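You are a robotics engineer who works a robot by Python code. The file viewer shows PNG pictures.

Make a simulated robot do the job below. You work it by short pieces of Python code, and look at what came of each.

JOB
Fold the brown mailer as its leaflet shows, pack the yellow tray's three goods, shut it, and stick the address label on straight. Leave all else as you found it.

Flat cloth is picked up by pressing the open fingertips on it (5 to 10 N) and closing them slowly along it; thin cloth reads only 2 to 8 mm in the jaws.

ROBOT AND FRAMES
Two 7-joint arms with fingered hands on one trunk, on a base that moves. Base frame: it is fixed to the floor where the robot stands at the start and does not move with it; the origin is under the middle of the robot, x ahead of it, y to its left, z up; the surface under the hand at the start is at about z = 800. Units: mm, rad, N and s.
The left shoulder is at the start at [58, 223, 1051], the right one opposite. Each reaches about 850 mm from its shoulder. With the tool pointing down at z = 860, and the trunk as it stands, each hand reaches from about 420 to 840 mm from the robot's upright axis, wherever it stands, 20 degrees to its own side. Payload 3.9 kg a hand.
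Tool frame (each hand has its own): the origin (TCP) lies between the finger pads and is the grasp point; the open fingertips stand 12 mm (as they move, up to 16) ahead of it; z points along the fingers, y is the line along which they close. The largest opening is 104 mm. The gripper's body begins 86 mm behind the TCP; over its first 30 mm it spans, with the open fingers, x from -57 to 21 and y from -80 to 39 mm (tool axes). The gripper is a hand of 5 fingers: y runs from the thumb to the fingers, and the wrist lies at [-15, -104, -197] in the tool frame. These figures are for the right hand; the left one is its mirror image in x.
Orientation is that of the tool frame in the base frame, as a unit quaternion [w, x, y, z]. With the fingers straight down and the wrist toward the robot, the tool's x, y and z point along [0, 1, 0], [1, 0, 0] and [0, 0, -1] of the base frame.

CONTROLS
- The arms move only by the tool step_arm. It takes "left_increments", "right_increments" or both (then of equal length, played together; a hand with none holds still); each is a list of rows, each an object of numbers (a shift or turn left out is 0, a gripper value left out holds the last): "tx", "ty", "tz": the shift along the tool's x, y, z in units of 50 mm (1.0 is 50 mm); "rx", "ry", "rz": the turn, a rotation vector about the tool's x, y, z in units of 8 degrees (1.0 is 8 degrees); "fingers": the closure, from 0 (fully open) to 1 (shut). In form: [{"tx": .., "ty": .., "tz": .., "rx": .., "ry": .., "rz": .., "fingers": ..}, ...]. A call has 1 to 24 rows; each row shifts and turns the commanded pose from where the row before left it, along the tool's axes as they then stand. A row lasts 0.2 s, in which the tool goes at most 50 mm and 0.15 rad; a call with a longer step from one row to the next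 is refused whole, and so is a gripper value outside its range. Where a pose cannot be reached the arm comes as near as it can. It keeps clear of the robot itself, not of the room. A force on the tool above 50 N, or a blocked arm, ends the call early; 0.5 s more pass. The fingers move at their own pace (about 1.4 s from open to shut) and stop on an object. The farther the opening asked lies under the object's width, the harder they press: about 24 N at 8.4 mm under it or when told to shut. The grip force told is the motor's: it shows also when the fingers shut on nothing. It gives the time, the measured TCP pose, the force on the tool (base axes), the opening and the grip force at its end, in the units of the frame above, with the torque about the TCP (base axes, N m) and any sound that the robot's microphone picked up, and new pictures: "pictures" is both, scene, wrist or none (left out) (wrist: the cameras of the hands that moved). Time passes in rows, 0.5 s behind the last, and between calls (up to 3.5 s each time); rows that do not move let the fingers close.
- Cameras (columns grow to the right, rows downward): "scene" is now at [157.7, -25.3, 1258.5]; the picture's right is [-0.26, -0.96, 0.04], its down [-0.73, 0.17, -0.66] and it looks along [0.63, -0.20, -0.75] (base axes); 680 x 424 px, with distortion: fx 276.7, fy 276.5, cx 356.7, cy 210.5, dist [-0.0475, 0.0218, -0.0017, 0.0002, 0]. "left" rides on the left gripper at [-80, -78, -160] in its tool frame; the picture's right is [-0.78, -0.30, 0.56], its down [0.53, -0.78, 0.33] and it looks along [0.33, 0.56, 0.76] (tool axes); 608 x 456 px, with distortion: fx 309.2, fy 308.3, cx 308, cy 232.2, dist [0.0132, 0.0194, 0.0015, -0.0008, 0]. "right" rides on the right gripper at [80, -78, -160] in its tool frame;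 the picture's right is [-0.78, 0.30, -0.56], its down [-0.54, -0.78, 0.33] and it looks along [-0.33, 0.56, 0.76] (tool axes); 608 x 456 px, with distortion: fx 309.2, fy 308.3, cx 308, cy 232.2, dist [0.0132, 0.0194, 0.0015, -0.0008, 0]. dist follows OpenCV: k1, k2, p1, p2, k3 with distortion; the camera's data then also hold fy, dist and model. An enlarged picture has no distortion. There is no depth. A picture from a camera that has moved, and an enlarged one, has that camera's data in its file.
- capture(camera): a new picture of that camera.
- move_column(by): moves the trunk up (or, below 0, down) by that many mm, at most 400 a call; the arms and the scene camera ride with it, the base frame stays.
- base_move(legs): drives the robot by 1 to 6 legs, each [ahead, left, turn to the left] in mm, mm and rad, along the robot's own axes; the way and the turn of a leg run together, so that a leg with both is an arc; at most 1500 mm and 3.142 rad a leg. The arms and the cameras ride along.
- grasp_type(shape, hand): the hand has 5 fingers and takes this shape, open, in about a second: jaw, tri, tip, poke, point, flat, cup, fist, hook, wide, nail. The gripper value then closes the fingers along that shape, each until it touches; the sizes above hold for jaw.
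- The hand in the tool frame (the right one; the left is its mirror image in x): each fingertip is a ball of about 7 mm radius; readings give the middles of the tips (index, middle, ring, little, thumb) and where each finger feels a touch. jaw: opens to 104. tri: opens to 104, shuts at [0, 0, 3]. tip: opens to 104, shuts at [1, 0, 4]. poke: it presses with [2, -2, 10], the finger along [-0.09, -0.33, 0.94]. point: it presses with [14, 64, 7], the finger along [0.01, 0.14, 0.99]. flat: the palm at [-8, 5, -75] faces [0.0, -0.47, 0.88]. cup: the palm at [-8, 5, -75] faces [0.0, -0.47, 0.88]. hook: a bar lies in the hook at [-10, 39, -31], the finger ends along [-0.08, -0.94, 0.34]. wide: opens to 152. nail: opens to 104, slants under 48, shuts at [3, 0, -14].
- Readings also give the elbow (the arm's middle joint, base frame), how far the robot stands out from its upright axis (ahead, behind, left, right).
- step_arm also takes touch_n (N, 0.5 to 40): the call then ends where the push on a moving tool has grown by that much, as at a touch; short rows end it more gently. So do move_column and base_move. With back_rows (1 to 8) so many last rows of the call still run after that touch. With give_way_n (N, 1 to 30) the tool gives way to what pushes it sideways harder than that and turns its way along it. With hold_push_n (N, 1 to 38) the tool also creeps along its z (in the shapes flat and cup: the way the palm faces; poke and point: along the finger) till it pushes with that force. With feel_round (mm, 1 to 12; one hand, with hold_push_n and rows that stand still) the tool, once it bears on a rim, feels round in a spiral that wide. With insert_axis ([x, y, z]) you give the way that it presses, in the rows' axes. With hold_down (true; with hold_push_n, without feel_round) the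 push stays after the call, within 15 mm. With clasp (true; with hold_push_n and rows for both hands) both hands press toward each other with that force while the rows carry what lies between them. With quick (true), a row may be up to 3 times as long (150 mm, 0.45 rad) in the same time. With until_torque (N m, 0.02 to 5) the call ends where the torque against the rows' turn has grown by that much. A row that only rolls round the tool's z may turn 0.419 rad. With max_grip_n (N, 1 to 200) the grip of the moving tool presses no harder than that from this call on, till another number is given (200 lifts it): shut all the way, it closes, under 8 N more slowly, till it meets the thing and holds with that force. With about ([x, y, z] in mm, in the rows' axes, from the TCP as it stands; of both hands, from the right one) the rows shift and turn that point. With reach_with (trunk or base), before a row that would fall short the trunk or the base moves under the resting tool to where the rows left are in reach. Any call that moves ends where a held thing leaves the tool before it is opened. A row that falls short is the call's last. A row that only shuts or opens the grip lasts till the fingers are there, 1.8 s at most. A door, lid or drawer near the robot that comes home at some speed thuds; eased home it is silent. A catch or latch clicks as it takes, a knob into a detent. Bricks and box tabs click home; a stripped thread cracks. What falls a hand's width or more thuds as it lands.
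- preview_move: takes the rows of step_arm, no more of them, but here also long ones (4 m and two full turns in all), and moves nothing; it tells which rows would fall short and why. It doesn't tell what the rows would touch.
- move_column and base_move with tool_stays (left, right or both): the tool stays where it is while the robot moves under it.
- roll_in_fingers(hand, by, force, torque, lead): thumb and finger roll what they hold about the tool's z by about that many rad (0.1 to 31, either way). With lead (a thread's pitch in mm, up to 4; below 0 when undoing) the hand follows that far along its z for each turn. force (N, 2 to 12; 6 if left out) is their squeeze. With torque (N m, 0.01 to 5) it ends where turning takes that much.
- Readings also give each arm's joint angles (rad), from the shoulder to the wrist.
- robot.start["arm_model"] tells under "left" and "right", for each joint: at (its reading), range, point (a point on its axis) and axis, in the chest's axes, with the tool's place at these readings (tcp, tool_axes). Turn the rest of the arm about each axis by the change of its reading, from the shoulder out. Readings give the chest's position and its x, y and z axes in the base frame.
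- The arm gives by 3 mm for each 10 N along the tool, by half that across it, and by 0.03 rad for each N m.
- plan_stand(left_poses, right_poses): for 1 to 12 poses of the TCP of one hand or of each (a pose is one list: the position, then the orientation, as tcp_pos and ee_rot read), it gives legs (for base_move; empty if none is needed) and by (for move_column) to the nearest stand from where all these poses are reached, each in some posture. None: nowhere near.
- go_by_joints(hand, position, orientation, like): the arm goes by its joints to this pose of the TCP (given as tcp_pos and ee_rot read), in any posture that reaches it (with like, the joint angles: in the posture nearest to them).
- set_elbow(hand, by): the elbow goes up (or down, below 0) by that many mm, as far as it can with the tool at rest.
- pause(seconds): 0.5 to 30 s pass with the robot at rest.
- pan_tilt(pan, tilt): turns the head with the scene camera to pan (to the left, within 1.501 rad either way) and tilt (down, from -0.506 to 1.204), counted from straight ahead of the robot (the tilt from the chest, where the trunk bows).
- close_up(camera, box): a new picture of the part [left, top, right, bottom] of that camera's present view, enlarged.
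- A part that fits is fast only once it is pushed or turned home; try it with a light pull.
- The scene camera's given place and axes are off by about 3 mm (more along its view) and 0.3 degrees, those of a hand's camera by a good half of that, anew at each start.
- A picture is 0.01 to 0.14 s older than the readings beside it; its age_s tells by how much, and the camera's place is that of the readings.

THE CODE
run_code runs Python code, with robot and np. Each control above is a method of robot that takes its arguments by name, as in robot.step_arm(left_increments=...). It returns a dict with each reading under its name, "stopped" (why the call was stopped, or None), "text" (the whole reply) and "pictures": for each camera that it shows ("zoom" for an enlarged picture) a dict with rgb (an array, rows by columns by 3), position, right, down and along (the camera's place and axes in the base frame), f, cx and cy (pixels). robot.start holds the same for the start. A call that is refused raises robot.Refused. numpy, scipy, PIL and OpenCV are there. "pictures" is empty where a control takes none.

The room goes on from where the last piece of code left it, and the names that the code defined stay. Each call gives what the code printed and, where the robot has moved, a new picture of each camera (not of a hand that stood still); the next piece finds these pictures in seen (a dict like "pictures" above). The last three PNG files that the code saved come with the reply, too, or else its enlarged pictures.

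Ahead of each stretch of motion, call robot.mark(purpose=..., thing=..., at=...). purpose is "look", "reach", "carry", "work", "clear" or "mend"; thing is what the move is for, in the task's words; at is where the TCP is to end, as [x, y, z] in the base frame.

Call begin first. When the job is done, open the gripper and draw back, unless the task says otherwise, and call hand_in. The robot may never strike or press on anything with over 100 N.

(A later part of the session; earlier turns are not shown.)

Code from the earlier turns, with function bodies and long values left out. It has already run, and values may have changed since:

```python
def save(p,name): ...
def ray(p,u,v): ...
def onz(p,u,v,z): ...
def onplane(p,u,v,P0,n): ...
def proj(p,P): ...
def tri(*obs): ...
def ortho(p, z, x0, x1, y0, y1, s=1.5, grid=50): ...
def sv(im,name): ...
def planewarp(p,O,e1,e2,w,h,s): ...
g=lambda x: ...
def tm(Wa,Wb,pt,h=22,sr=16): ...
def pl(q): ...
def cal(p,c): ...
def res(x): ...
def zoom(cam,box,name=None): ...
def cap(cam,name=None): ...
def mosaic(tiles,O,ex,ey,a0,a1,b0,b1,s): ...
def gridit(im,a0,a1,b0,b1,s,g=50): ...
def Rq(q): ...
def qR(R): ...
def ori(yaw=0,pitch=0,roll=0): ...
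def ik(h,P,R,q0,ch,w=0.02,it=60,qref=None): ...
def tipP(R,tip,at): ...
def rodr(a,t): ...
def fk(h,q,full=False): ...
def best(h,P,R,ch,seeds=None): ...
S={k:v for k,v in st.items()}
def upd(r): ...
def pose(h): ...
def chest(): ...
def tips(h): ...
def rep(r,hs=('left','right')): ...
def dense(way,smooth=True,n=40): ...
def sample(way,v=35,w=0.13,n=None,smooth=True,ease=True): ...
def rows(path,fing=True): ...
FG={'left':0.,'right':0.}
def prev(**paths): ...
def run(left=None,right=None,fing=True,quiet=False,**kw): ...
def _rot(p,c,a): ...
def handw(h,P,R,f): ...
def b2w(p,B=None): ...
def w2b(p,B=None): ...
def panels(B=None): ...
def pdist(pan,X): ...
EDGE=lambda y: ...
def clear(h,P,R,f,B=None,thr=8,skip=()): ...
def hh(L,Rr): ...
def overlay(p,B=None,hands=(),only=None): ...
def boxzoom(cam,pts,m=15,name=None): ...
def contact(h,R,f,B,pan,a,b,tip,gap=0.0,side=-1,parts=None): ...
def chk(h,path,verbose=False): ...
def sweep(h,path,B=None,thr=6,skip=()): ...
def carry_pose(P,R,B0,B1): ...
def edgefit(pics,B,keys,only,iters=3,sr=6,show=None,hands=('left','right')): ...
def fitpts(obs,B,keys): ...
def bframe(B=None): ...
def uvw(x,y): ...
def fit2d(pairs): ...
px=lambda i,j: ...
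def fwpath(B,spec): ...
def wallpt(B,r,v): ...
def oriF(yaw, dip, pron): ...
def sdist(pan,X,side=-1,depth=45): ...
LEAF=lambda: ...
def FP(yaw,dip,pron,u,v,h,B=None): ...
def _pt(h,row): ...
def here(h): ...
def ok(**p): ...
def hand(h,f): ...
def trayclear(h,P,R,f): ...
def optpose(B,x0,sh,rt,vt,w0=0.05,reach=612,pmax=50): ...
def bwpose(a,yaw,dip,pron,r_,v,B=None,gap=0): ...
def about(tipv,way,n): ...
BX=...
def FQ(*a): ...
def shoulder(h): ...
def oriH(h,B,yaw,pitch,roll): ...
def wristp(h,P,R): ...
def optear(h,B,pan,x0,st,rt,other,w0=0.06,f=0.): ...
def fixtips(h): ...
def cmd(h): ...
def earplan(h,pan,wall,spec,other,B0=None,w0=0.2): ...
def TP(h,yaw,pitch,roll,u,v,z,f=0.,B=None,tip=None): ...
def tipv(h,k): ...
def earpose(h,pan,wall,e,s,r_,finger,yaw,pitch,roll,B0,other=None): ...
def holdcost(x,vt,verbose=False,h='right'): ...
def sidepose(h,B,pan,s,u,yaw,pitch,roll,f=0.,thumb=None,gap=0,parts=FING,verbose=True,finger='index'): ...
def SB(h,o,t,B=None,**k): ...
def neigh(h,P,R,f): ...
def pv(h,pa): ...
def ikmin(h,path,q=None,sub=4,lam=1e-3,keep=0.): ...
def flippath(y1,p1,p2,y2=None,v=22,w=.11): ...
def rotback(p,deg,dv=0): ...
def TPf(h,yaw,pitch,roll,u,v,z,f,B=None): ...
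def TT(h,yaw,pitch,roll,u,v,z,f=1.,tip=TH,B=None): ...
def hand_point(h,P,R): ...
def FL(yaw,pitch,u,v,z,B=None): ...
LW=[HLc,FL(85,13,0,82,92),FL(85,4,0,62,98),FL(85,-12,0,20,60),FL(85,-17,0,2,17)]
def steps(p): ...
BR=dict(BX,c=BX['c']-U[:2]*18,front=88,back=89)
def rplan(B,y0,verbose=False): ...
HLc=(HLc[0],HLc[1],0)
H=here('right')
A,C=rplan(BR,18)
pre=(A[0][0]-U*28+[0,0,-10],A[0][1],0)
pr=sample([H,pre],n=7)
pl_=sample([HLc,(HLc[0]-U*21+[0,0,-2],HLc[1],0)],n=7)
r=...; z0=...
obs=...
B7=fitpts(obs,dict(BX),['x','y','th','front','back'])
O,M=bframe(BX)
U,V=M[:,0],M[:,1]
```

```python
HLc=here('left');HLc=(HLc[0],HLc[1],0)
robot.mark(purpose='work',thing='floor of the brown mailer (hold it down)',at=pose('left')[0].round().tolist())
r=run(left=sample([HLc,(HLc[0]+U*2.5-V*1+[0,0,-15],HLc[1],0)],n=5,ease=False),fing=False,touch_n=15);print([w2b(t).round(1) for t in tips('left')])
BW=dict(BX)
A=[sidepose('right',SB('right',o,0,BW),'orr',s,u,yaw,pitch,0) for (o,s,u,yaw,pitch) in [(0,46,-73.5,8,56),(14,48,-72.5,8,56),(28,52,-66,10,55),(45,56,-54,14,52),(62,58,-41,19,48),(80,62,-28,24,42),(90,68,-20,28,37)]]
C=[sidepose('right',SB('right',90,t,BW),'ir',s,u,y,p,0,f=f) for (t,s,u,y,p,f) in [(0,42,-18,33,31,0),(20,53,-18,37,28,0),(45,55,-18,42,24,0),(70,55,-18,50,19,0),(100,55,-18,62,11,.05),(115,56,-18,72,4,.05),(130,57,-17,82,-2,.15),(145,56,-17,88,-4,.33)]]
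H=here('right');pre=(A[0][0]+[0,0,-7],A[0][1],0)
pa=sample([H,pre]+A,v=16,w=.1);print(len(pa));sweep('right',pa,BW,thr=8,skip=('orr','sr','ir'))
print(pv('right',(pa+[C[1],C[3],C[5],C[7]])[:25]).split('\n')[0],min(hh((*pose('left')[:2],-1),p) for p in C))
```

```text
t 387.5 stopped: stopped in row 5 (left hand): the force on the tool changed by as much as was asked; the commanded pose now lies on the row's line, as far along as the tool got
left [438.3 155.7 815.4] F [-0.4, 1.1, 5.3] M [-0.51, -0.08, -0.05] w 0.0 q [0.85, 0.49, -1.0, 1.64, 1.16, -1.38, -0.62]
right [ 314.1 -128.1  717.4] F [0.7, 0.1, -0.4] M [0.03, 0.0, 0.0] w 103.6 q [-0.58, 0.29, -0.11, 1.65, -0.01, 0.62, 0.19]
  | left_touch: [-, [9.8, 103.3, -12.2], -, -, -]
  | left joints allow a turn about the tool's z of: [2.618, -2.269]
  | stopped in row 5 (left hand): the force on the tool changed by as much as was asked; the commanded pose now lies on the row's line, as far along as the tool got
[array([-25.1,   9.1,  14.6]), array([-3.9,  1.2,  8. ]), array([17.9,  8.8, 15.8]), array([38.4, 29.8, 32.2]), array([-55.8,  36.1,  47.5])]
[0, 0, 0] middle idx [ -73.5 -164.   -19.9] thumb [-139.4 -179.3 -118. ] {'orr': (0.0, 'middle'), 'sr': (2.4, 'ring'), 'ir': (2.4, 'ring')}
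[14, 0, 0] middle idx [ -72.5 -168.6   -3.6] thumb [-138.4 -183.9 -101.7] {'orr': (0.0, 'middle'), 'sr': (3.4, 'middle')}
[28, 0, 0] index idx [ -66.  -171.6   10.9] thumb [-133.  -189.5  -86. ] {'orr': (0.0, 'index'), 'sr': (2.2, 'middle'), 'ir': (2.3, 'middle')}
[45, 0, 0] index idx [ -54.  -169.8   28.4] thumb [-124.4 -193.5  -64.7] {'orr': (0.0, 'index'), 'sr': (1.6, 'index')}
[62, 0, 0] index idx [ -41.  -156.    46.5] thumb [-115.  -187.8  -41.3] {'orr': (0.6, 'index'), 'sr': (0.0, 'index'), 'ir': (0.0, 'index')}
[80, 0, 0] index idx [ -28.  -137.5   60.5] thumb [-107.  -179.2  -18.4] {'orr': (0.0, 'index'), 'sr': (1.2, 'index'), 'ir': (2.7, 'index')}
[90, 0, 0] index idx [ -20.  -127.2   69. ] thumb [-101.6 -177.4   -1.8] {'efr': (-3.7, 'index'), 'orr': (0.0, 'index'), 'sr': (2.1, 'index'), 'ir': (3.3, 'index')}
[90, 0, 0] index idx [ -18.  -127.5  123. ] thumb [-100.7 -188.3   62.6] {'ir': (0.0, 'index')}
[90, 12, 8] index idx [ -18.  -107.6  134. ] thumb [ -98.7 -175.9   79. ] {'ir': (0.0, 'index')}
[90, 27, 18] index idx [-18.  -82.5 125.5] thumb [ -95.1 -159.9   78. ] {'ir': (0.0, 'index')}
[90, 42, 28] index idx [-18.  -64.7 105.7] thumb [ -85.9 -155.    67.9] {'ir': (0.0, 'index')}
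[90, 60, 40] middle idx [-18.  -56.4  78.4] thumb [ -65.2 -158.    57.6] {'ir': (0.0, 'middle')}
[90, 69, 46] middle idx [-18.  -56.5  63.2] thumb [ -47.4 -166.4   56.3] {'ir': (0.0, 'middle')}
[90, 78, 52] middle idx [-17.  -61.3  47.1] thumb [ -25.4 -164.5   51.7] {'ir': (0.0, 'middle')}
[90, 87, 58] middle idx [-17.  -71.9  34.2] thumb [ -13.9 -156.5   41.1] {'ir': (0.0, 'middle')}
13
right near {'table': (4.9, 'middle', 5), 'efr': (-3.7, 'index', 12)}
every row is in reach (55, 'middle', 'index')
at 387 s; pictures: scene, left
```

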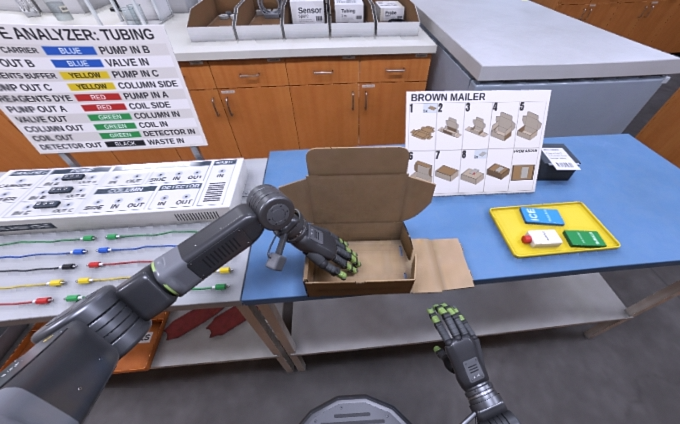

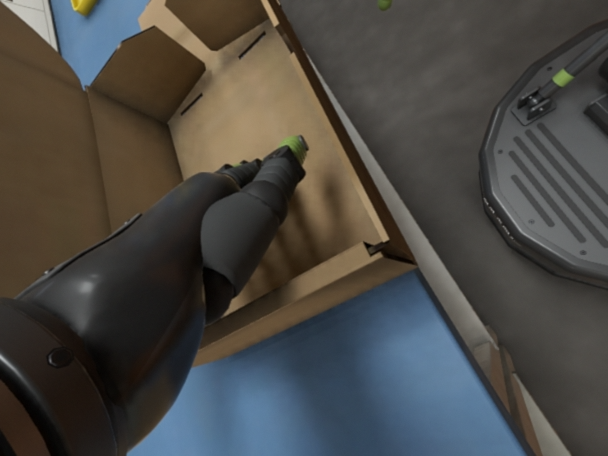

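```python
HLc=here('left');HLc=(HLc[0],HLc[1],0)
E=(HLc[0]+V*1+[0,0,-16],HLc[1],0)
r=run(left=sample([HLc,E],n=3,ease=False)+[E]*2,fing=False);print([w2b(t).round(1) for t in tips('left')])
if S['left_mean force'][2]>11:
    H=here('right');pa=sample([H,pre]+A,v=15,w=.1)
    if ok(right=pa):
        robot.mark(purpose='work',thing='right side wall of the brown mailer',at=A[-1][0].round().tolist())
        r=run(right=pa)
        z=zoom('scene',[295,195,455,320],'z0.png');sv(overlay(z,SB('right',90,0,dict(BW,efr=90,ebr=90))),'z0o.png')
```

```text
t 389.0 stopped: None
left [440.3 155.9 803.9] F [-1.5, 5.2, 14.7] M [-1.7, -0.27, -0.13] w 96.1 q [0.82, 0.49, -1.0, 1.62, 1.16, -1.33, -0.66]
right [ 316.3 -127.5  716.4] F [-0.4, -0.8, -1.1] M [0.01, 0.01, 0.0] w 103.6 q [-0.57, 0.29, -0.11, 1.65, -0.01, 0.62, 0.19]
  | left_mean force: [-2.04, 5.18, 16.32]
  | left_touch: [-, [9.4, 110.2, -18.3], -, -, -]
  | right_mean force: [0.2, -0.01, 0.28]
  | left joints allow a turn about the tool's z of: [2.443, -2.443]
[array([-24.2,   3.6,  11.5]), array([-0.2, -6.2,  7. ]), array([20.3,  7. ,  9.2]), array([39.7, 30.4, 24. ]), array([-54.6,  37.7,  37.8])]
t 392.2 stopped: None
left [443.3 152.3 805.7] F [2.5, 0.2, 17.3] M [-1.89, -0.39, 0.29] w 0.2 q [0.82, 0.49, -0.99, 1.63, 1.16, -1.32, -0.65]
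right [ 393.7 -105.8  836.9] F [-0.6, -5.1, -1.7] M [0.15, 0.04, -0.23] w 101.2 q [-0.32, 0.74, -0.25, 2.18, 0.22, -0.29, 0.36]
  | left_touch: [-, [10.8, 107.2, -16.7], -, -, -]
  | right_touch: [[8.3, 62.5, 7.7], -, -, -, -]
  | right joints allow a turn about the tool's z of: [0.873, -0.698]
at 392 s; pictures: scene, right, left, z0.png, z0o.png
```

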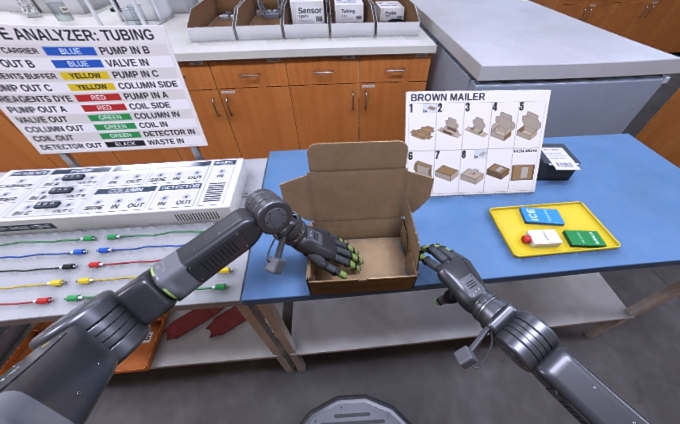

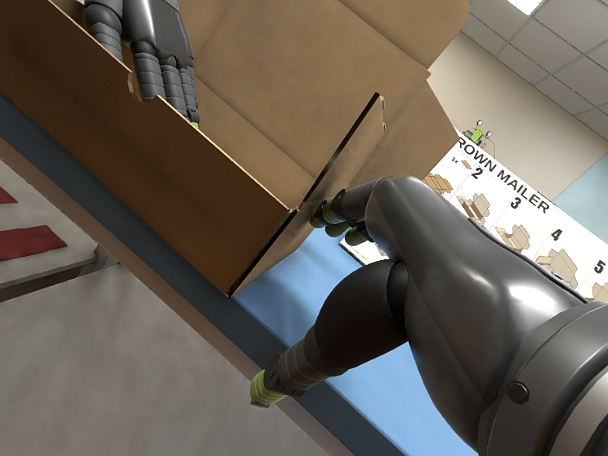

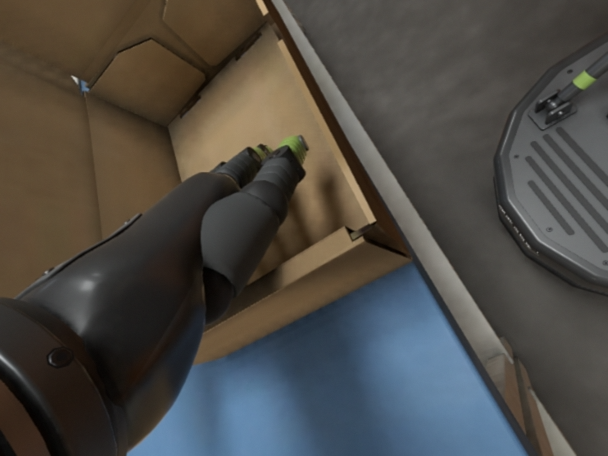

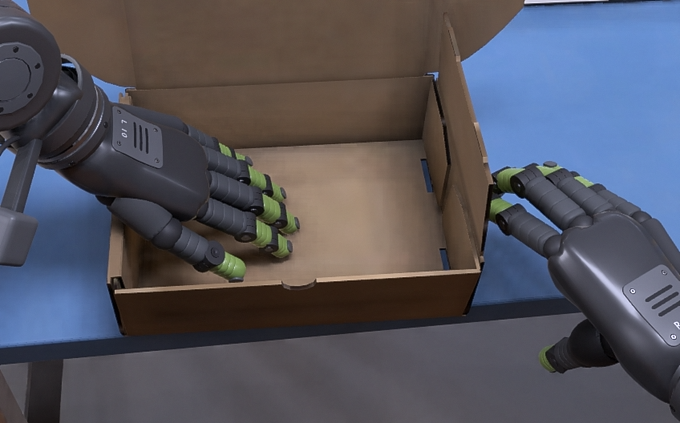

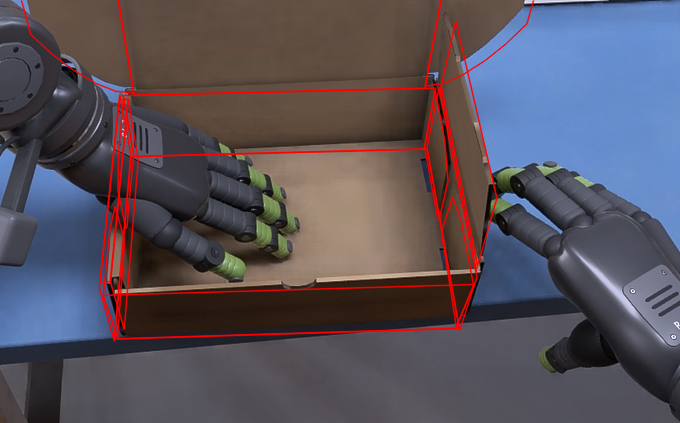

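```python
obs=[(z,'back',73,115.5,0,121,91),(z,'back',73,-115.5,0,434,75),(z,'front',72.5,-115.5,0,114,292),(z,'front',72.5,115.5,0,476,271),(z,'front',0,-115.5,-1.3,126,335),(z,'front',0,115.5,-1.3,463,315),(z,'floor',-24,-111.7,1.5,443,250),(z,'floor',24,-111.7,1.5,430.5,192),(z,'floor',56,-111.7,1.5,424,160),(z,'ir',71,71,0,447,11),(z,'ir',71,-71,0,491,187)]
B7=fitpts(obs,SB('right',90,0,dict(BX,efr=90,ebr=90)),['x','y','th','front','back','orr'])
BX.update(B7);BX['orr']=90;O,M=bframe(BX);U,V=M[:,0],M[:,1];BW=dict(BX)
print(w2b(tips('right')[0]),[w2b(t).round() for t in tips('left')])
C=[sidepose('right',SB('right',90,t,BW),'ir',s,u,y,p,0,f=f,gap=g) for (t,s,u,y,p,f,g) in [(0,10,-20,30,34,0,1),(0,44,-18,33,31,0,1),(20,55,-18,37,28,0,0),(45,56,-18,42,24,0,0),(70,55,-18,50,19,0,0)]]
pa=sample([here('right')]+C,v=14,w=.1);print(len(pa));sweep('right',pa,BW,thr=10,skip=('orr','sr','ir'));ok(right=pa)
```

```text
{'x': np.float64(462.3), 'y': np.float64(47.9), 'th': np.float64(0.7), 'front': np.float64(85.2), 'back': np.float64(86.8), 'orr': np.float64(92.3)} res mm [ 2.5 -0.5 -0.2  0.8 -1.2 -0.4  2.4 -0.2 -0.   1.2 -1.3  1.5 -1.  -1.4 -0.3  0.9 -0.8 -0.6 -0.7  0.3  0.6 -1.5]
[ -29.1 -128.8   67.7] [array([-23.,   6.,  12.]), array([-1., -3.,  6.]), array([21.,  6., 12.]), array([39., 30., 26.]), array([-55.,  39.,  40.])]
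[90, 0, 0] index idx [ -20.  -128.3   91. ] thumb [-102.9 -183.1   25.3] {'ir': (1.0, 'index')}
[90, 0, 0] index idx [ -18.  -128.5  125. ] thumb [-100.7 -189.3   64.6] {'ir': (1.0, 'index')}
[90, 12, 8] index idx [ -18.  -106.9  135.8] thumb [ -98.7 -175.2   80.9] {'ir': (0.0, 'index')}
[90, 27, 18] index idx [-18.  -81.8 126.2] thumb [ -95.1 -159.2   78.7] {'ir': (0.0, 'index')}
[90, 42, 28] index idx [-18.  -64.7 105.7] thumb [ -85.9 -155.    67.9] {'ir': (0.0, 'index')}
12
right near {'efr': (-1.2, 'index', 0)}
at 392 s; pictures: scene
```

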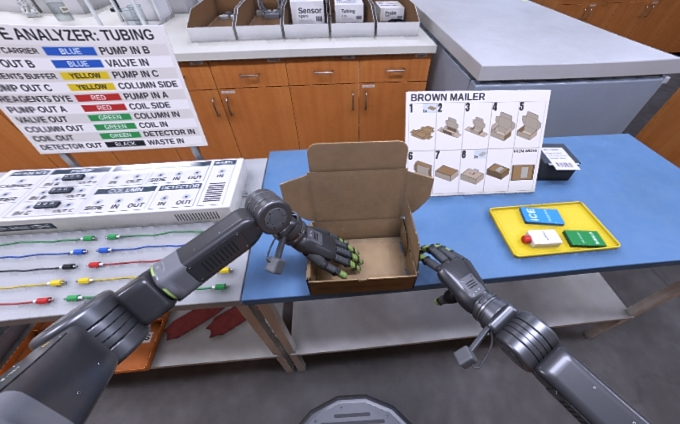

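```python
robot.mark(purpose='work',thing='right inner wall of the brown mailer',at=C[-1][0].round().tolist())
r=run(right=pa);print([w2b(t).round(1) for t in tips('right')])
B1=SB('right',90,70,BW)
z=zoom('scene',[295,195,455,320],'z0.png');sv(overlay(z,B1),'z0o.png');z2=zoom('left',[60,0,300,180],'z2.png')
```

```text
t 395.0 stopped: None
left [444.1 152.7 806.5] F [2.0, 0.1, 17.7] M [-1.9, -0.33, 0.22] w 0.2 q [0.82, 0.5, -0.99, 1.63, 1.16, -1.32, -0.65]
right [413.7 -65.4 891.4] F [0.8, -1.7, 2.2] M [0.09, -0.03, -0.12] w 100.8 q [0.48, 1.06, -0.76, 2.15, 1.06, -0.64, -0.01]
  | left_touch: [-, [9.9, 106.8, -14.8], -, -, -]
  | right_touch: [[8.7, 61.6, 8.4], -, -, -, -]
  | right joints allow a turn about the tool's z of: [1.745, -3.491]
[array([-18.6, -66. , 108.4]), array([ -4.5, -75.8, 105.8]), array([  6.8, -86.7, 110.9]), array([  13.3, -104.3,  127.5]), array([ -85.2, -155.2,   69.4])]
at 395 s; pictures: scene, right, z0.png, z0o.png, z2.png
```

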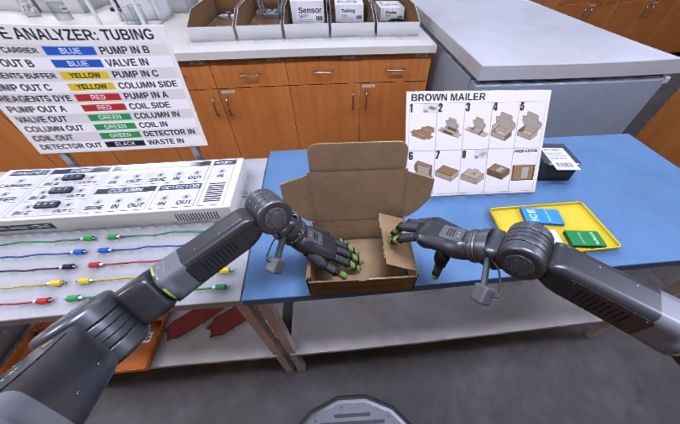

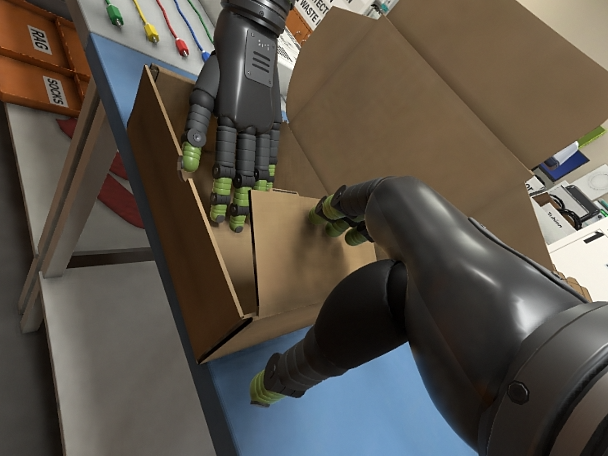

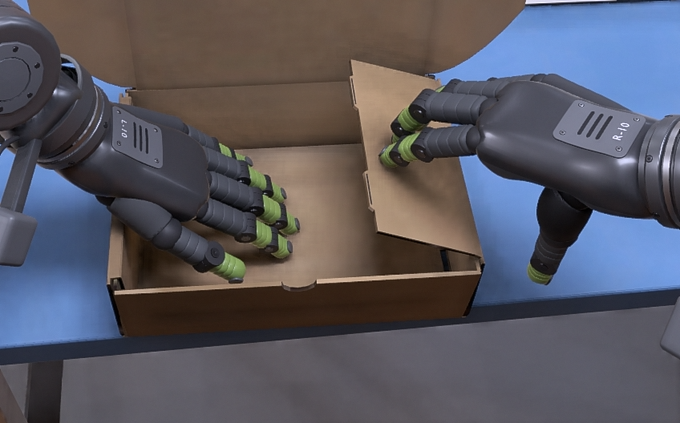

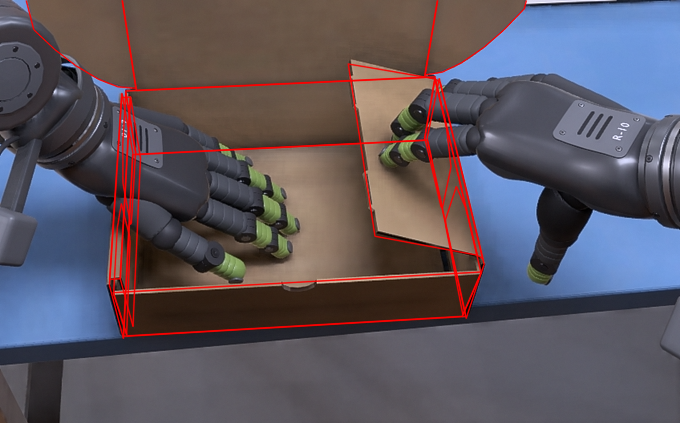

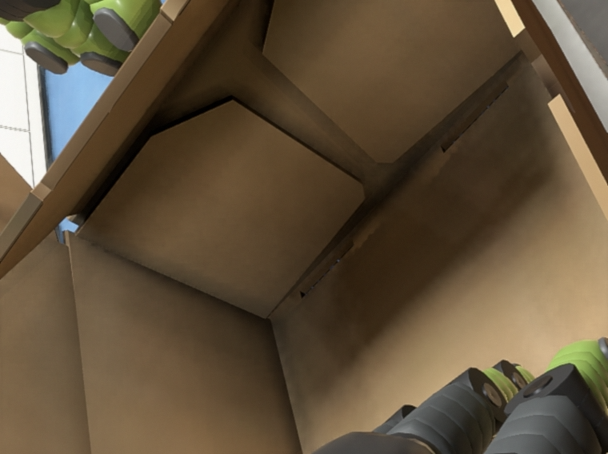

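```python
C=[sidepose('right',SB('right',90,t,BW),'ir',s,u,y,p,0,f=f,verbose=False) for (t,s,u,y,p,f) in [(85,55,-18,56,15,.02),(100,55,-18,62,11,.05),(115,56,-18,72,4,.05),(130,57,-17,82,-2,.15),(145,56,-17,88,-4,.33)]]
pa=sample([here('right')]+C,v=14,w=.1);print(len(pa),min(hh((*pose('left')[:2],-1),p) for p in pa))
if ok(right=pa):
    robot.mark(purpose='work',thing='right inner wall and its tabs',at=b2w([-11,-114,25]).round().tolist())
    r=run(right=pa,touch_n=12,max_grip_n=200);print([w2b(t).round(1) for t in tips('right')])
    z2=zoom('left',[60,0,300,180],'z2.png');z=zoom('scene',[295,195,455,320],'z0.png')
```

```text
10 (59, 'middle', 'index')
t 398.1 stopped: None
left [442.8 152.2 805.1] F [2.5, 0.2, 17.3] M [-1.81, -0.31, 0.17] w 0.2 q [0.82, 0.49, -0.99, 1.63, 1.16, -1.32, -0.65]
right [451.1 -67.  841.6] F [-0.1, 1.1, 2.8] M [0.11, 0.04, 0.04] w 88.9 q [0.91, 0.73, -1.01, 1.64, 1.5, -1.25, -0.86]
  | left_touch: [-, [10.1, 107.8, -16.3], -, -, -]
  | right_touch: [[6.0, 40.0, 10.1], -, -, -, -]
  | right joints allow a turn about the tool's z of: [2.269, -2.443]
[array([-16.4, -71.3,  31.2]), array([  0.7, -66.2,  34.6]), array([ 16.3, -69.6,  38. ]), array([ 31.8, -67.8,  52.8]), array([ -14.4, -157.2,   39.7])]
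at 399 s; pictures: scene, right, z2.png, z0.png
```

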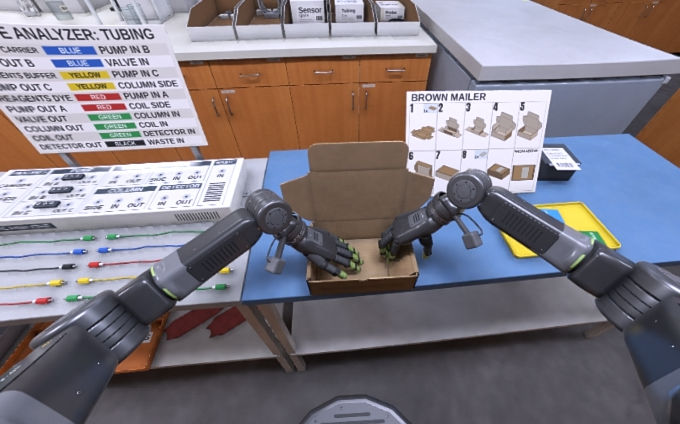

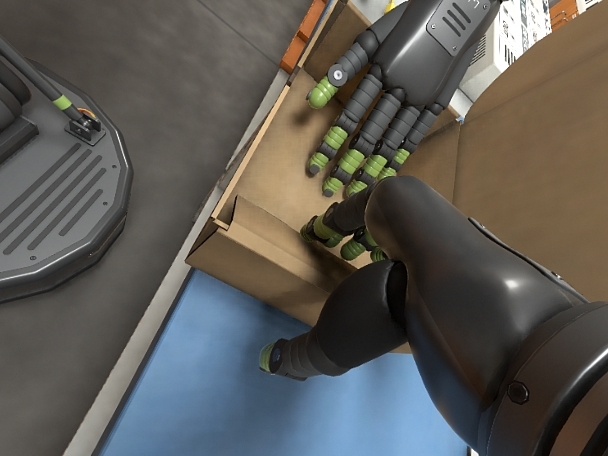

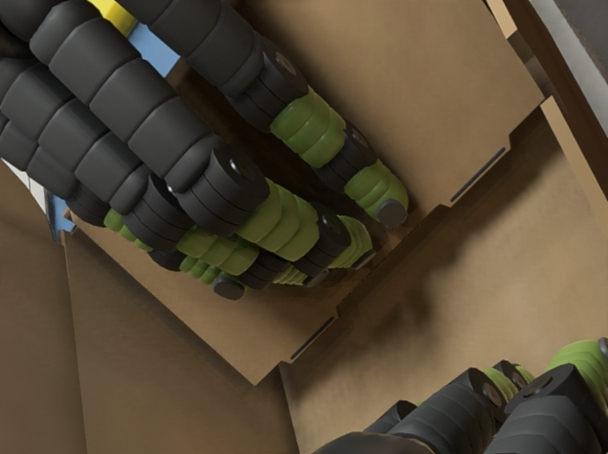

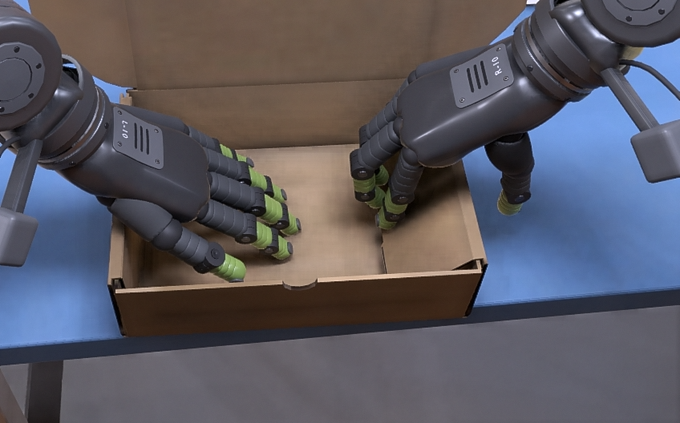

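```python
H=here('right')
def RB(p,v,z,f,yaw=90): return (b2w([-11,v,z]),oriH('right',BX,yaw,p,0),f)
W=[RB(-3,-107,33,.55,89),RB(-2,-109,27,.73),RB(-1,-115,25,.85),RB(0,-119,25,1.),RB(7,-119.5,26.3,1.)]
pa=[H]
for w,n in zip(W,[2,2,2,3,5]): pa+=sample([pa[-1],w],n=n,ease=False)[1:]
pa+=[pa[-1]]*3
if ok(right=pa):
    r=run(right=pa,max_grip_n=200);print(S['right_finger_force'],S['right_fingertips'],[w2b(t).round(1) for t in tips('right')])
    z2=zoom('left',[130,10,300,140],'z2.png');z=zoom('scene',[295,195,455,320],'z0.png')
```

```text
t 405.2 stopped: None
left [442.8 152.6 805.5] F [1.0, 0.8, 18.0] M [-1.86, -0.34, 0.09] w 0.2 q [0.82, 0.5, -0.99, 1.63, 1.16, -1.32, -0.65]
right [454.5 -71.5 827.5] F [-0.2, 1.0, 0.5] M [0.03, 0.02, -0.01] w 88.9 q [0.8, 0.75, -0.92, 1.54, 1.69, -1.2, -1.11]
  | left_mean force: [1.02, 0.56, 17.74]
  | left_touch: [-, [11.1, 106.4, -16.4], -, -, -]
  | right_mean force: [0.34, 1.39, 0.36]
  | right_touch: [[4.7, 40.3, 9.1], -, -, -, -]
  | right joints allow a turn about the tool's z of: [2.443, -2.269]
5.1 [[5.4, 46.5, 5.8], [-11.2, 49.7, 4.1], [-27.1, 46.3, 0.1], [-42.6, 47.7, -14.8], [0.3, -42.3, 4.2]] [array([-14.5, -72.4,  26.8]), array([  2.1, -69.5,  28.9]), array([ 18. , -73.4,  32.4]), array([ 33.5, -73.8,  47.3]), array([  -9.6, -160.8,   17.8])]
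at 406 s; pictures: scene, right, z2.png, z0.png
```

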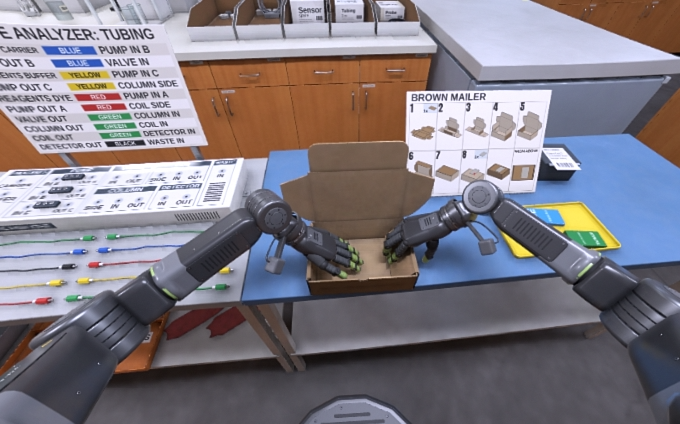

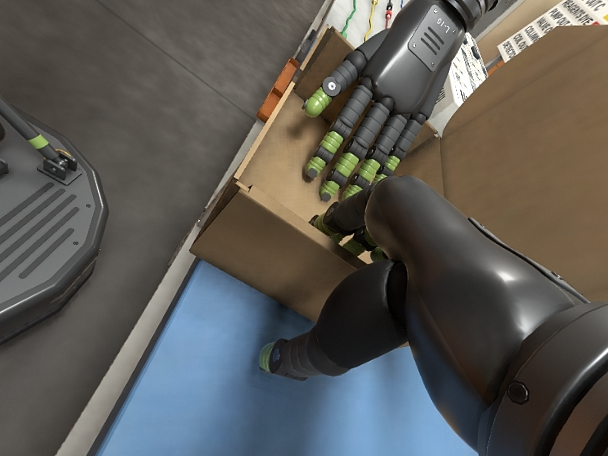

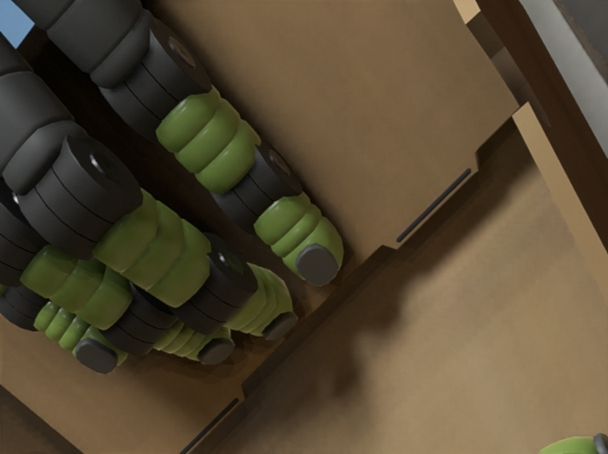

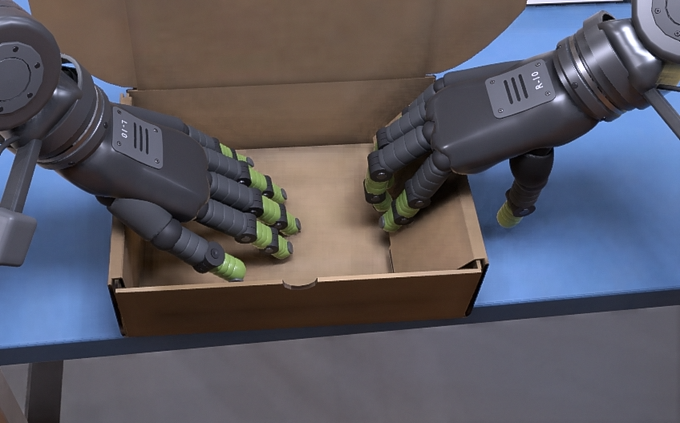

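```python
H=here('right')
E=RB(0,-115,25.5,1.)
pa=sample([H,E],n=3,ease=False)+[E]*5
robot.mark(purpose='mend',thing='right inner wall and its tabs',at=E[0].round().tolist())
r=run(right=pa,max_grip_n=23);print(S['right_finger_force'],S['right_fingertips'],[w2b(t).round(1) for t in tips('right')])
z2=zoom('left',[130,10,300,140],'z2.png')
```

```text
t 410.3 stopped: None
left [442.8 152.7 805.4] F [1.2, 0.0, 17.3] M [-1.9, -0.3, 0.15] w 0.2 q [0.82, 0.49, -0.99, 1.63, 1.16, -1.32, -0.65]
right [453.3 -68.1 827.8] F [-0.3, 0.0, 1.0] M [0.09, -0.02, 0.01] w 88.9 q [0.87, 0.73, -1.0, 1.57, 1.58, -1.21, -0.99]
  | left_mean force: [1.23, 0.66, 17.17]
  | left_touch: [-, [9.8, 106.5, -16.0], -, -, -]
  | right_mean force: [-0.36, 0.94, 1.21]
  | right_touch: [[5.4, 40.1, 10.1], -, -, -, -]
  | right joints allow a turn about the tool's z of: [2.443, -2.443]
4.9 [[5.3, 45.1, 5.8], [-11.2, 49.7, 4.1], [-27.1, 46.3, 0.1], [-42.6, 47.7, -14.8], [0.3, -42.3, 4.2]] [array([-15.6, -70.7,  21.8]), array([  1. , -66.2,  23.5]), array([ 16.8, -69.6,  27.5]), array([ 32.3, -68.3,  42.4]), array([ -10.7, -158.2,   22.8])]
at 411 s; pictures: scene, right, z2.png
```

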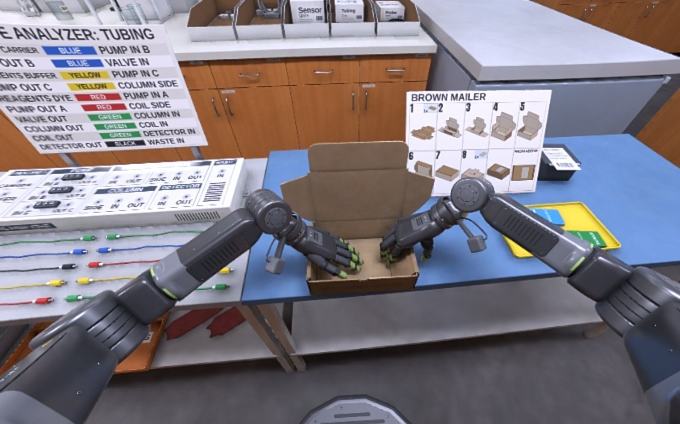

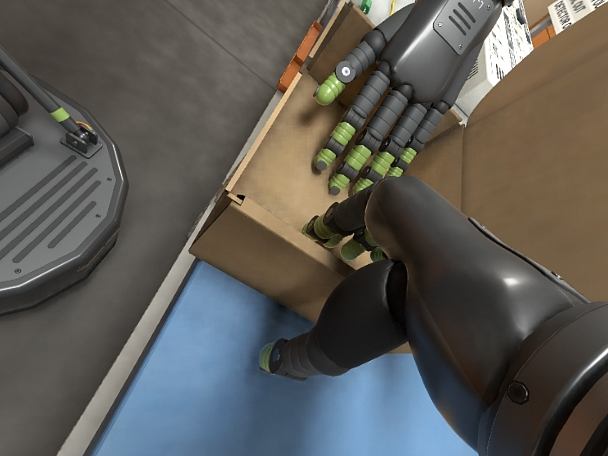

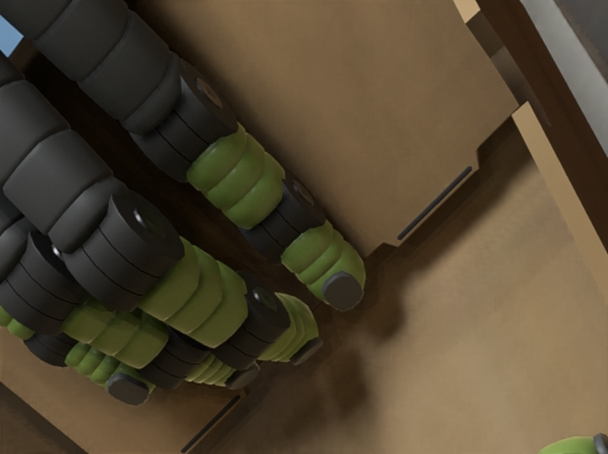

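```python
print(r['text'][-900:])
H=here('right')
W0=RB(-2,-108,34,.1)
pa=[H,(H[0]+[0,0,4]+V*2,H[1],.1),W0,W0]
for w,n in zip([RB(-2,-107,33,.55),RB(-2,-109,27.5,.73),RB(-1,-113,26,.85)],[3,2,2]): pa+=sample([pa[-1],w],n=n,ease=False)[1:]
r=run(right=pa,max_grip_n=23);print(S['right_finger_force'],S['right_fingertips'],[w2b(t).round(1) for t in tips('right')])
z2=zoom('left',[130,10,300,140],'z2.png')
```

```text
bow: [242.8, 443.3, 987.2]
right_tcp_pos: [453.3, -68.1, 827.8]
right_ee_rot: [0.0, -0.005, 1.0, 0.003]
right_contact_force: [-0.3, 0.0, 1.0]
right_mean force: [-0.36, 0.94, 1.21]
right_moment: [0.09, -0.02, 0.01]
right_grip_width: 88.9
right_finger_force: 4.9
right_shape: jaw
right_fingertips: [[5.3, 45.1, 5.8], [-11.2, 49.7, 4.1], [-27.1, 46.3, 0.1], [-42.6, 47.7, -14.8], [0.3, -42.3, 4.2]]
right_touch: [[5.4, 40.1, 10.1], -, -, -, -]
right_joint angles: [0.873, 0.731, -1.0, 1.573, 1.585, -1.213, -0.991]
right_elbow: [224.3, -345.8, 1026.2]
right joints allow a turn about the tool's z of: [2.443, -2.443]
trunk travel left (down, up): [-302.0, 90.0]
robot x, y, heading: [5.7, 78.6, 0.001]
stands out: [514.0, 367.0, 442.0, 509.0]
chest position: [-14.7, 79.9, 1187.2]
chest axes: [[0.9995, 0.0016, -0.0303], [-0.0016, 1.0, 0.0001], [0.0303, -0.0001, 0.9995]]
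head pan, tilt: [-0.049, 0.801]
t 430.1 stopped: None
left [442.7 152.6 805.4] F [0.8, 0.6, 17.2] M [-1.84, -0.3, 0.05] w 0.2 q [0.82, 0.49, -0.99, 1.63, 1.16, -1.32, -0.65]
right [453.6 -64.9 826.3] F [0.3, 2.0, 0.2] M [-0.01, 0.0, 0.0] w 79.1 q [0.88, 0.72, -1.01, 1.57, 1.56, -1.22, -0.97]
  | left_touch: [-, [11.8, 106.6, -16.4], -, -, -]
  | right_touch: [[5.3, 40.6, 9.7], -, -, -, -]
  | right joints allow a turn about the tool's z of: [2.269, -2.443]
4.7 [[5.3, 45.1, 5.8], [-10.7, 45.0, 3.5], [-27.2, 44.3, -0.2], [-42.3, 46.1, -13.5], [0.6, -36.6, 3.5]] [array([-15.1, -67.7,  19.2]), array([  0.9, -67.8,  21.5]), array([ 17.4, -68.5,  25.1]), array([ 32.5, -66.5,  38.4]), array([ -10.7, -149.3,   23. ])]
at 430 s; pictures: scene, right, z2.png
```

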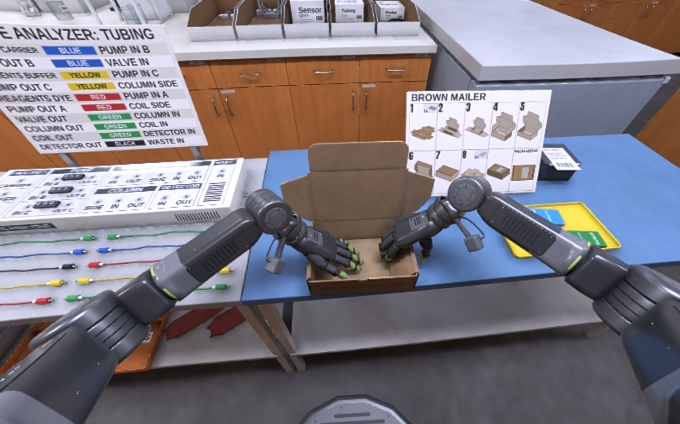

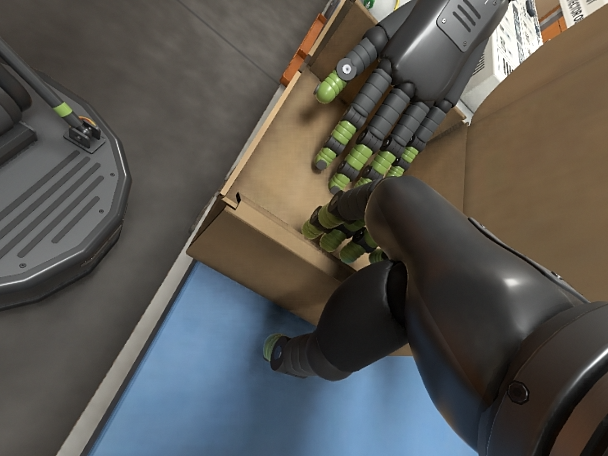

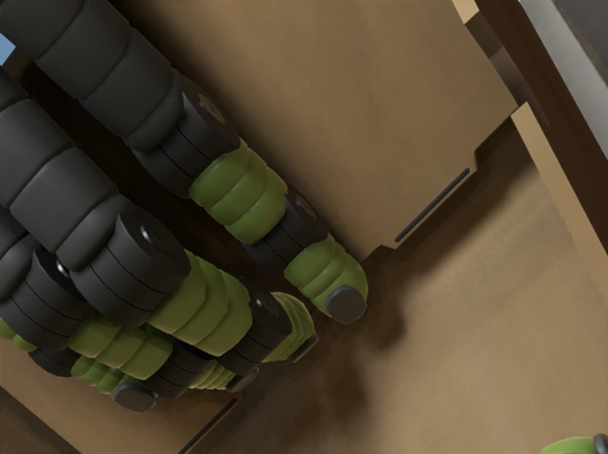

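```python
H=here('right');HLc=here('left')
E=RB(0,-116,26,1.)
pa=sample([H,E],n=2,ease=False)+[E]*2
r=upd(robot.step_arm(left_increments=rows([HLc]*len(pa),False),right_increments=rows(pa),max_grip_n=200));FG['right']=1.;rep(r)
print(S['right_finger_force'],S['right_fingertips'],[w2b(t).round(1) for t in tips('right')])
z2=zoom('left',[130,10,300,140],'z2.png')
```

```text
t 434.7 stopped: None
left [442.9 152.5 805.4] F [1.2, -0.7, 17.6] M [-1.85, -0.28, 0.09] w 0.2 q [0.82, 0.49, -0.99, 1.63, 1.16, -1.32, -0.65]
right [453.9 -66.  826.8] F [0.2, 3.4, 0.8] M [0.05, 0.02, 0.03] w 27.7 q [0.87, 0.73, -1.0, 1.57, 1.58, -1.22, -1.0]
  | left_mean force: [1.14, -0.52, 17.5]
  | left_touch: [-, [9.9, 106.5, -16.4], -, -, -]
  | right_mean force: [0.75, 4.05, 0.3]
  | right_touch: [[6.1, 18.9, 5.8], [-10.5, 20.2, 6.3], -, -, [1.2, -6.9, 0.5]]
  | left joints allow a turn about the tool's z of: [2.443, -2.443]
  | right joints allow a turn about the tool's z of: [2.443, -2.443]
17.6 [[6.6, 23.6, 3.9], [-11.1, 23.7, 4.2], [-27.1, 27.3, -0.5], [-42.7, 20.4, -12.3], [1.2, -12.5, 1.4]] [array([-16.4, -90.2,  22.5]), array([  1.3, -90. ,  22.2]), array([ 17.3, -86.4,  26.9]), array([ 32.9, -93.3,  38.7]), array([ -10.9, -126.3,   24.8])]
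at 435 s; pictures: scene, right, z2.png
```

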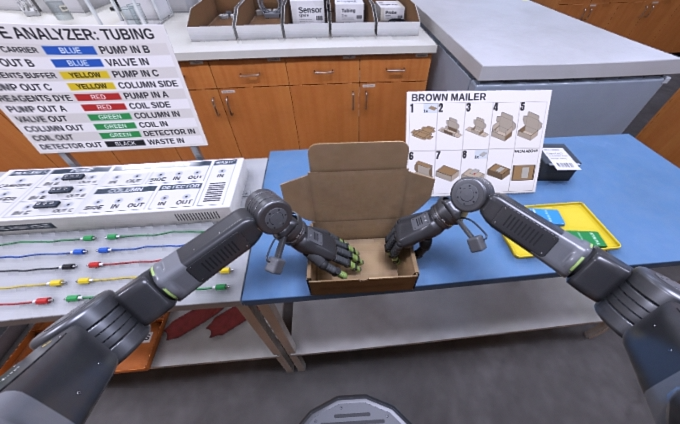

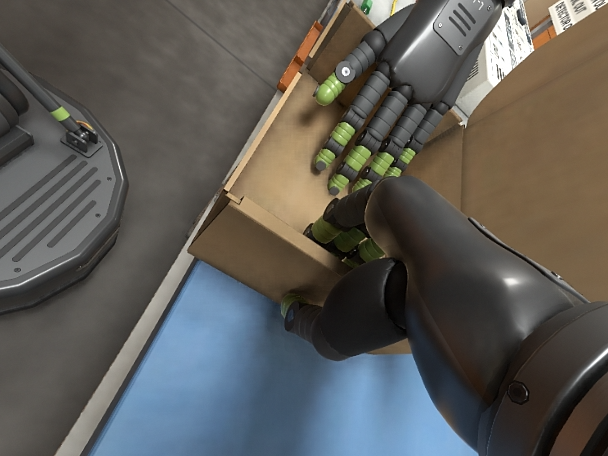

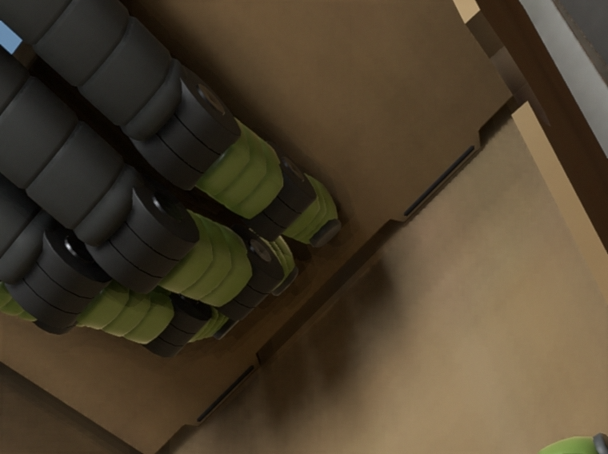

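```python
H=here('right');tp=np.array([0,-7,1.])
R1=oriH('right',BX,90,7,0);Cc=H[0]+H[1]@tp
E=(Cc-R1@tp+[0,0,0.5]-V*2.5,R1,1.)
pa=about(tp,[H,E],5)+[E]*2
robot.mark(purpose='work',thing='right inner wall and its tabs',at=E[0].round().tolist())
r=run(right=pa);print(S['right_finger_force'],S['right_fingertips'],[w2b(t).round(1) for t in tips('right')])
z2=zoom('left',[130,10,300,140],'z2.png');z=zoom('scene',[375,235,425,295],'z0.png')
```

```text
t 437.6 stopped: None
left [442.9 152.4 805.4] F [-0.5, 1.1, 17.9] M [-1.86, -0.31, 0.04] w 0.2 q [0.82, 0.5, -0.99, 1.63, 1.16, -1.32, -0.65]
right [454.3 -73.6 824.7] F [-0.6, -3.9, -0.7] M [-0.11, 0.01, 0.16] w 15.1 q [0.81, 0.75, -0.94, 1.53, 1.7, -1.19, -1.11]
  | left_mean force: [0.14, 1.81, 18.26]
  | left_touch: [-, [11.4, 106.9, -16.6], -, -, -]
  | right_mean force: [0.3, -3.21, -1.35]
  | right_touch: [[6.0, 8.8, 1.6], [-11.5, 9.5, 3.3], [-27.5, 9.7, -1.0], [-43.5, 11.1, -11.7], [0.7, 0.4, 1.8]]
  | right joints allow a turn about the tool's z of: [2.443, -2.269]
23.7 [[5.4, 12.4, 2.2], [-11.5, 14.1, 3.0], [-27.5, 15.1, -0.7], [-42.6, 15.1, -11.8], [0.6, -4.9, -0.3]] [array([ -14.8, -108.8,   23.5]), array([   2.1, -107. ,   22.9]), array([  18.1, -106.5,   26.6]), array([  33.2, -107.8,   37.6]), array([ -10. , -126.3,   23.9])]
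at 438 s; pictures: scene, right, z2.png, z0.png
```

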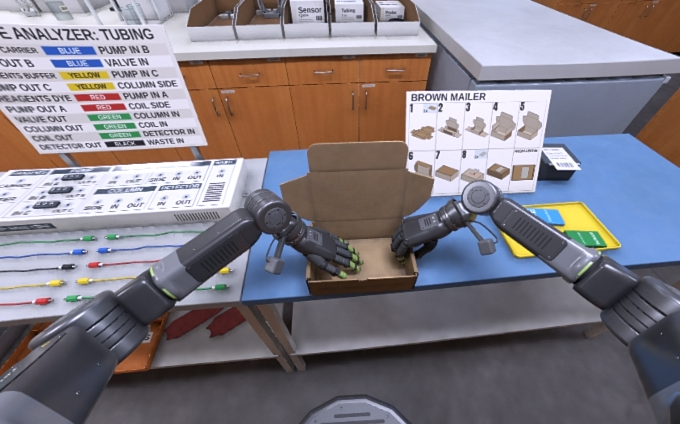

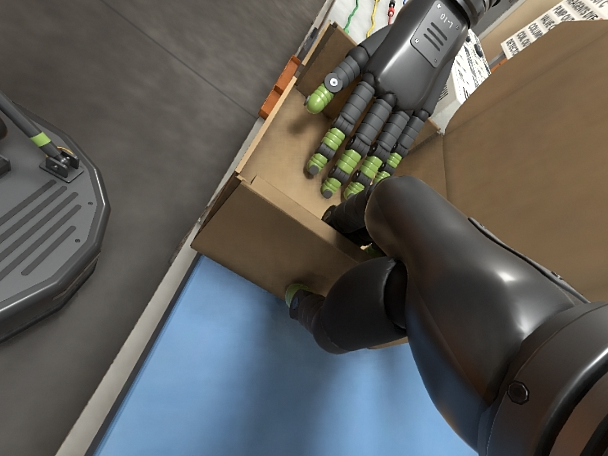

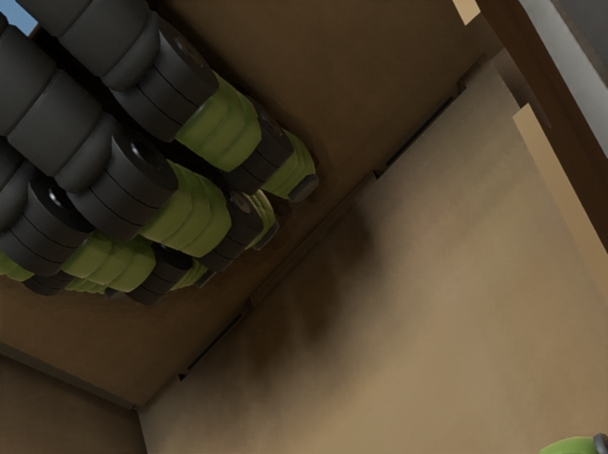

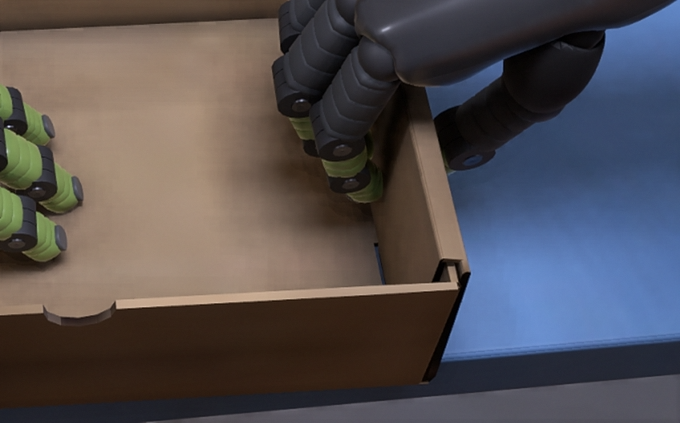

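```python
H=here('right');tp=np.array([0,4,1.])
R1=oriH('right',BX,90,-6,0);Cc=H[0]+H[1]@tp
E=(Cc-R1@tp+[0,0,-4]+V*1.,R1,1.)
pa=about(tp,[H,E],5)+[E]
r=run(right=pa);print(S['right_finger_force'],[w2b(t).round(1) for t in tips('right')])
z2=zoom('left',[130,10,300,140],'z2.png');z=zoom('scene',[375,235,425,295],'z0.png')
```

```text
t 439.3 stopped: None
left [442.4 152.3 806.1] F [-1.1, 2.1, 19.1] M [-1.98, -0.33, 0.12] w 0.2 q [0.82, 0.5, -0.99, 1.63, 1.16, -1.32, -0.65]
right [454.1 -70.9 826. ] F [-0.2, -4.5, 1.2] M [0.07, -0.01, 0.06] w 12.4 q [0.92, 0.71, -1.04, 1.59, 1.5, -1.26, -0.92]
  | left_touch: [-, [11.1, 107.0, -14.6], -, -, -]
  | right_touch: [[5.8, 8.4, 2.1], [-11.4, 7.8, 3.6], [-27.2, 8.4, -0.4], -, [1.0, -0.6, 0.2]]
  | right joints allow a turn about the tool's z of: [2.269, -2.443]
23.9 [array([ -15.9, -106.1,   21.2]), array([   1.5, -106.1,   21.2]), array([  17.5, -104.5,   25.2]), array([  33.9, -104.5,   36.7]), array([ -10.9, -124.5,   24.8])]
at 439 s; pictures: scene, right, z2.png, z0.png
```

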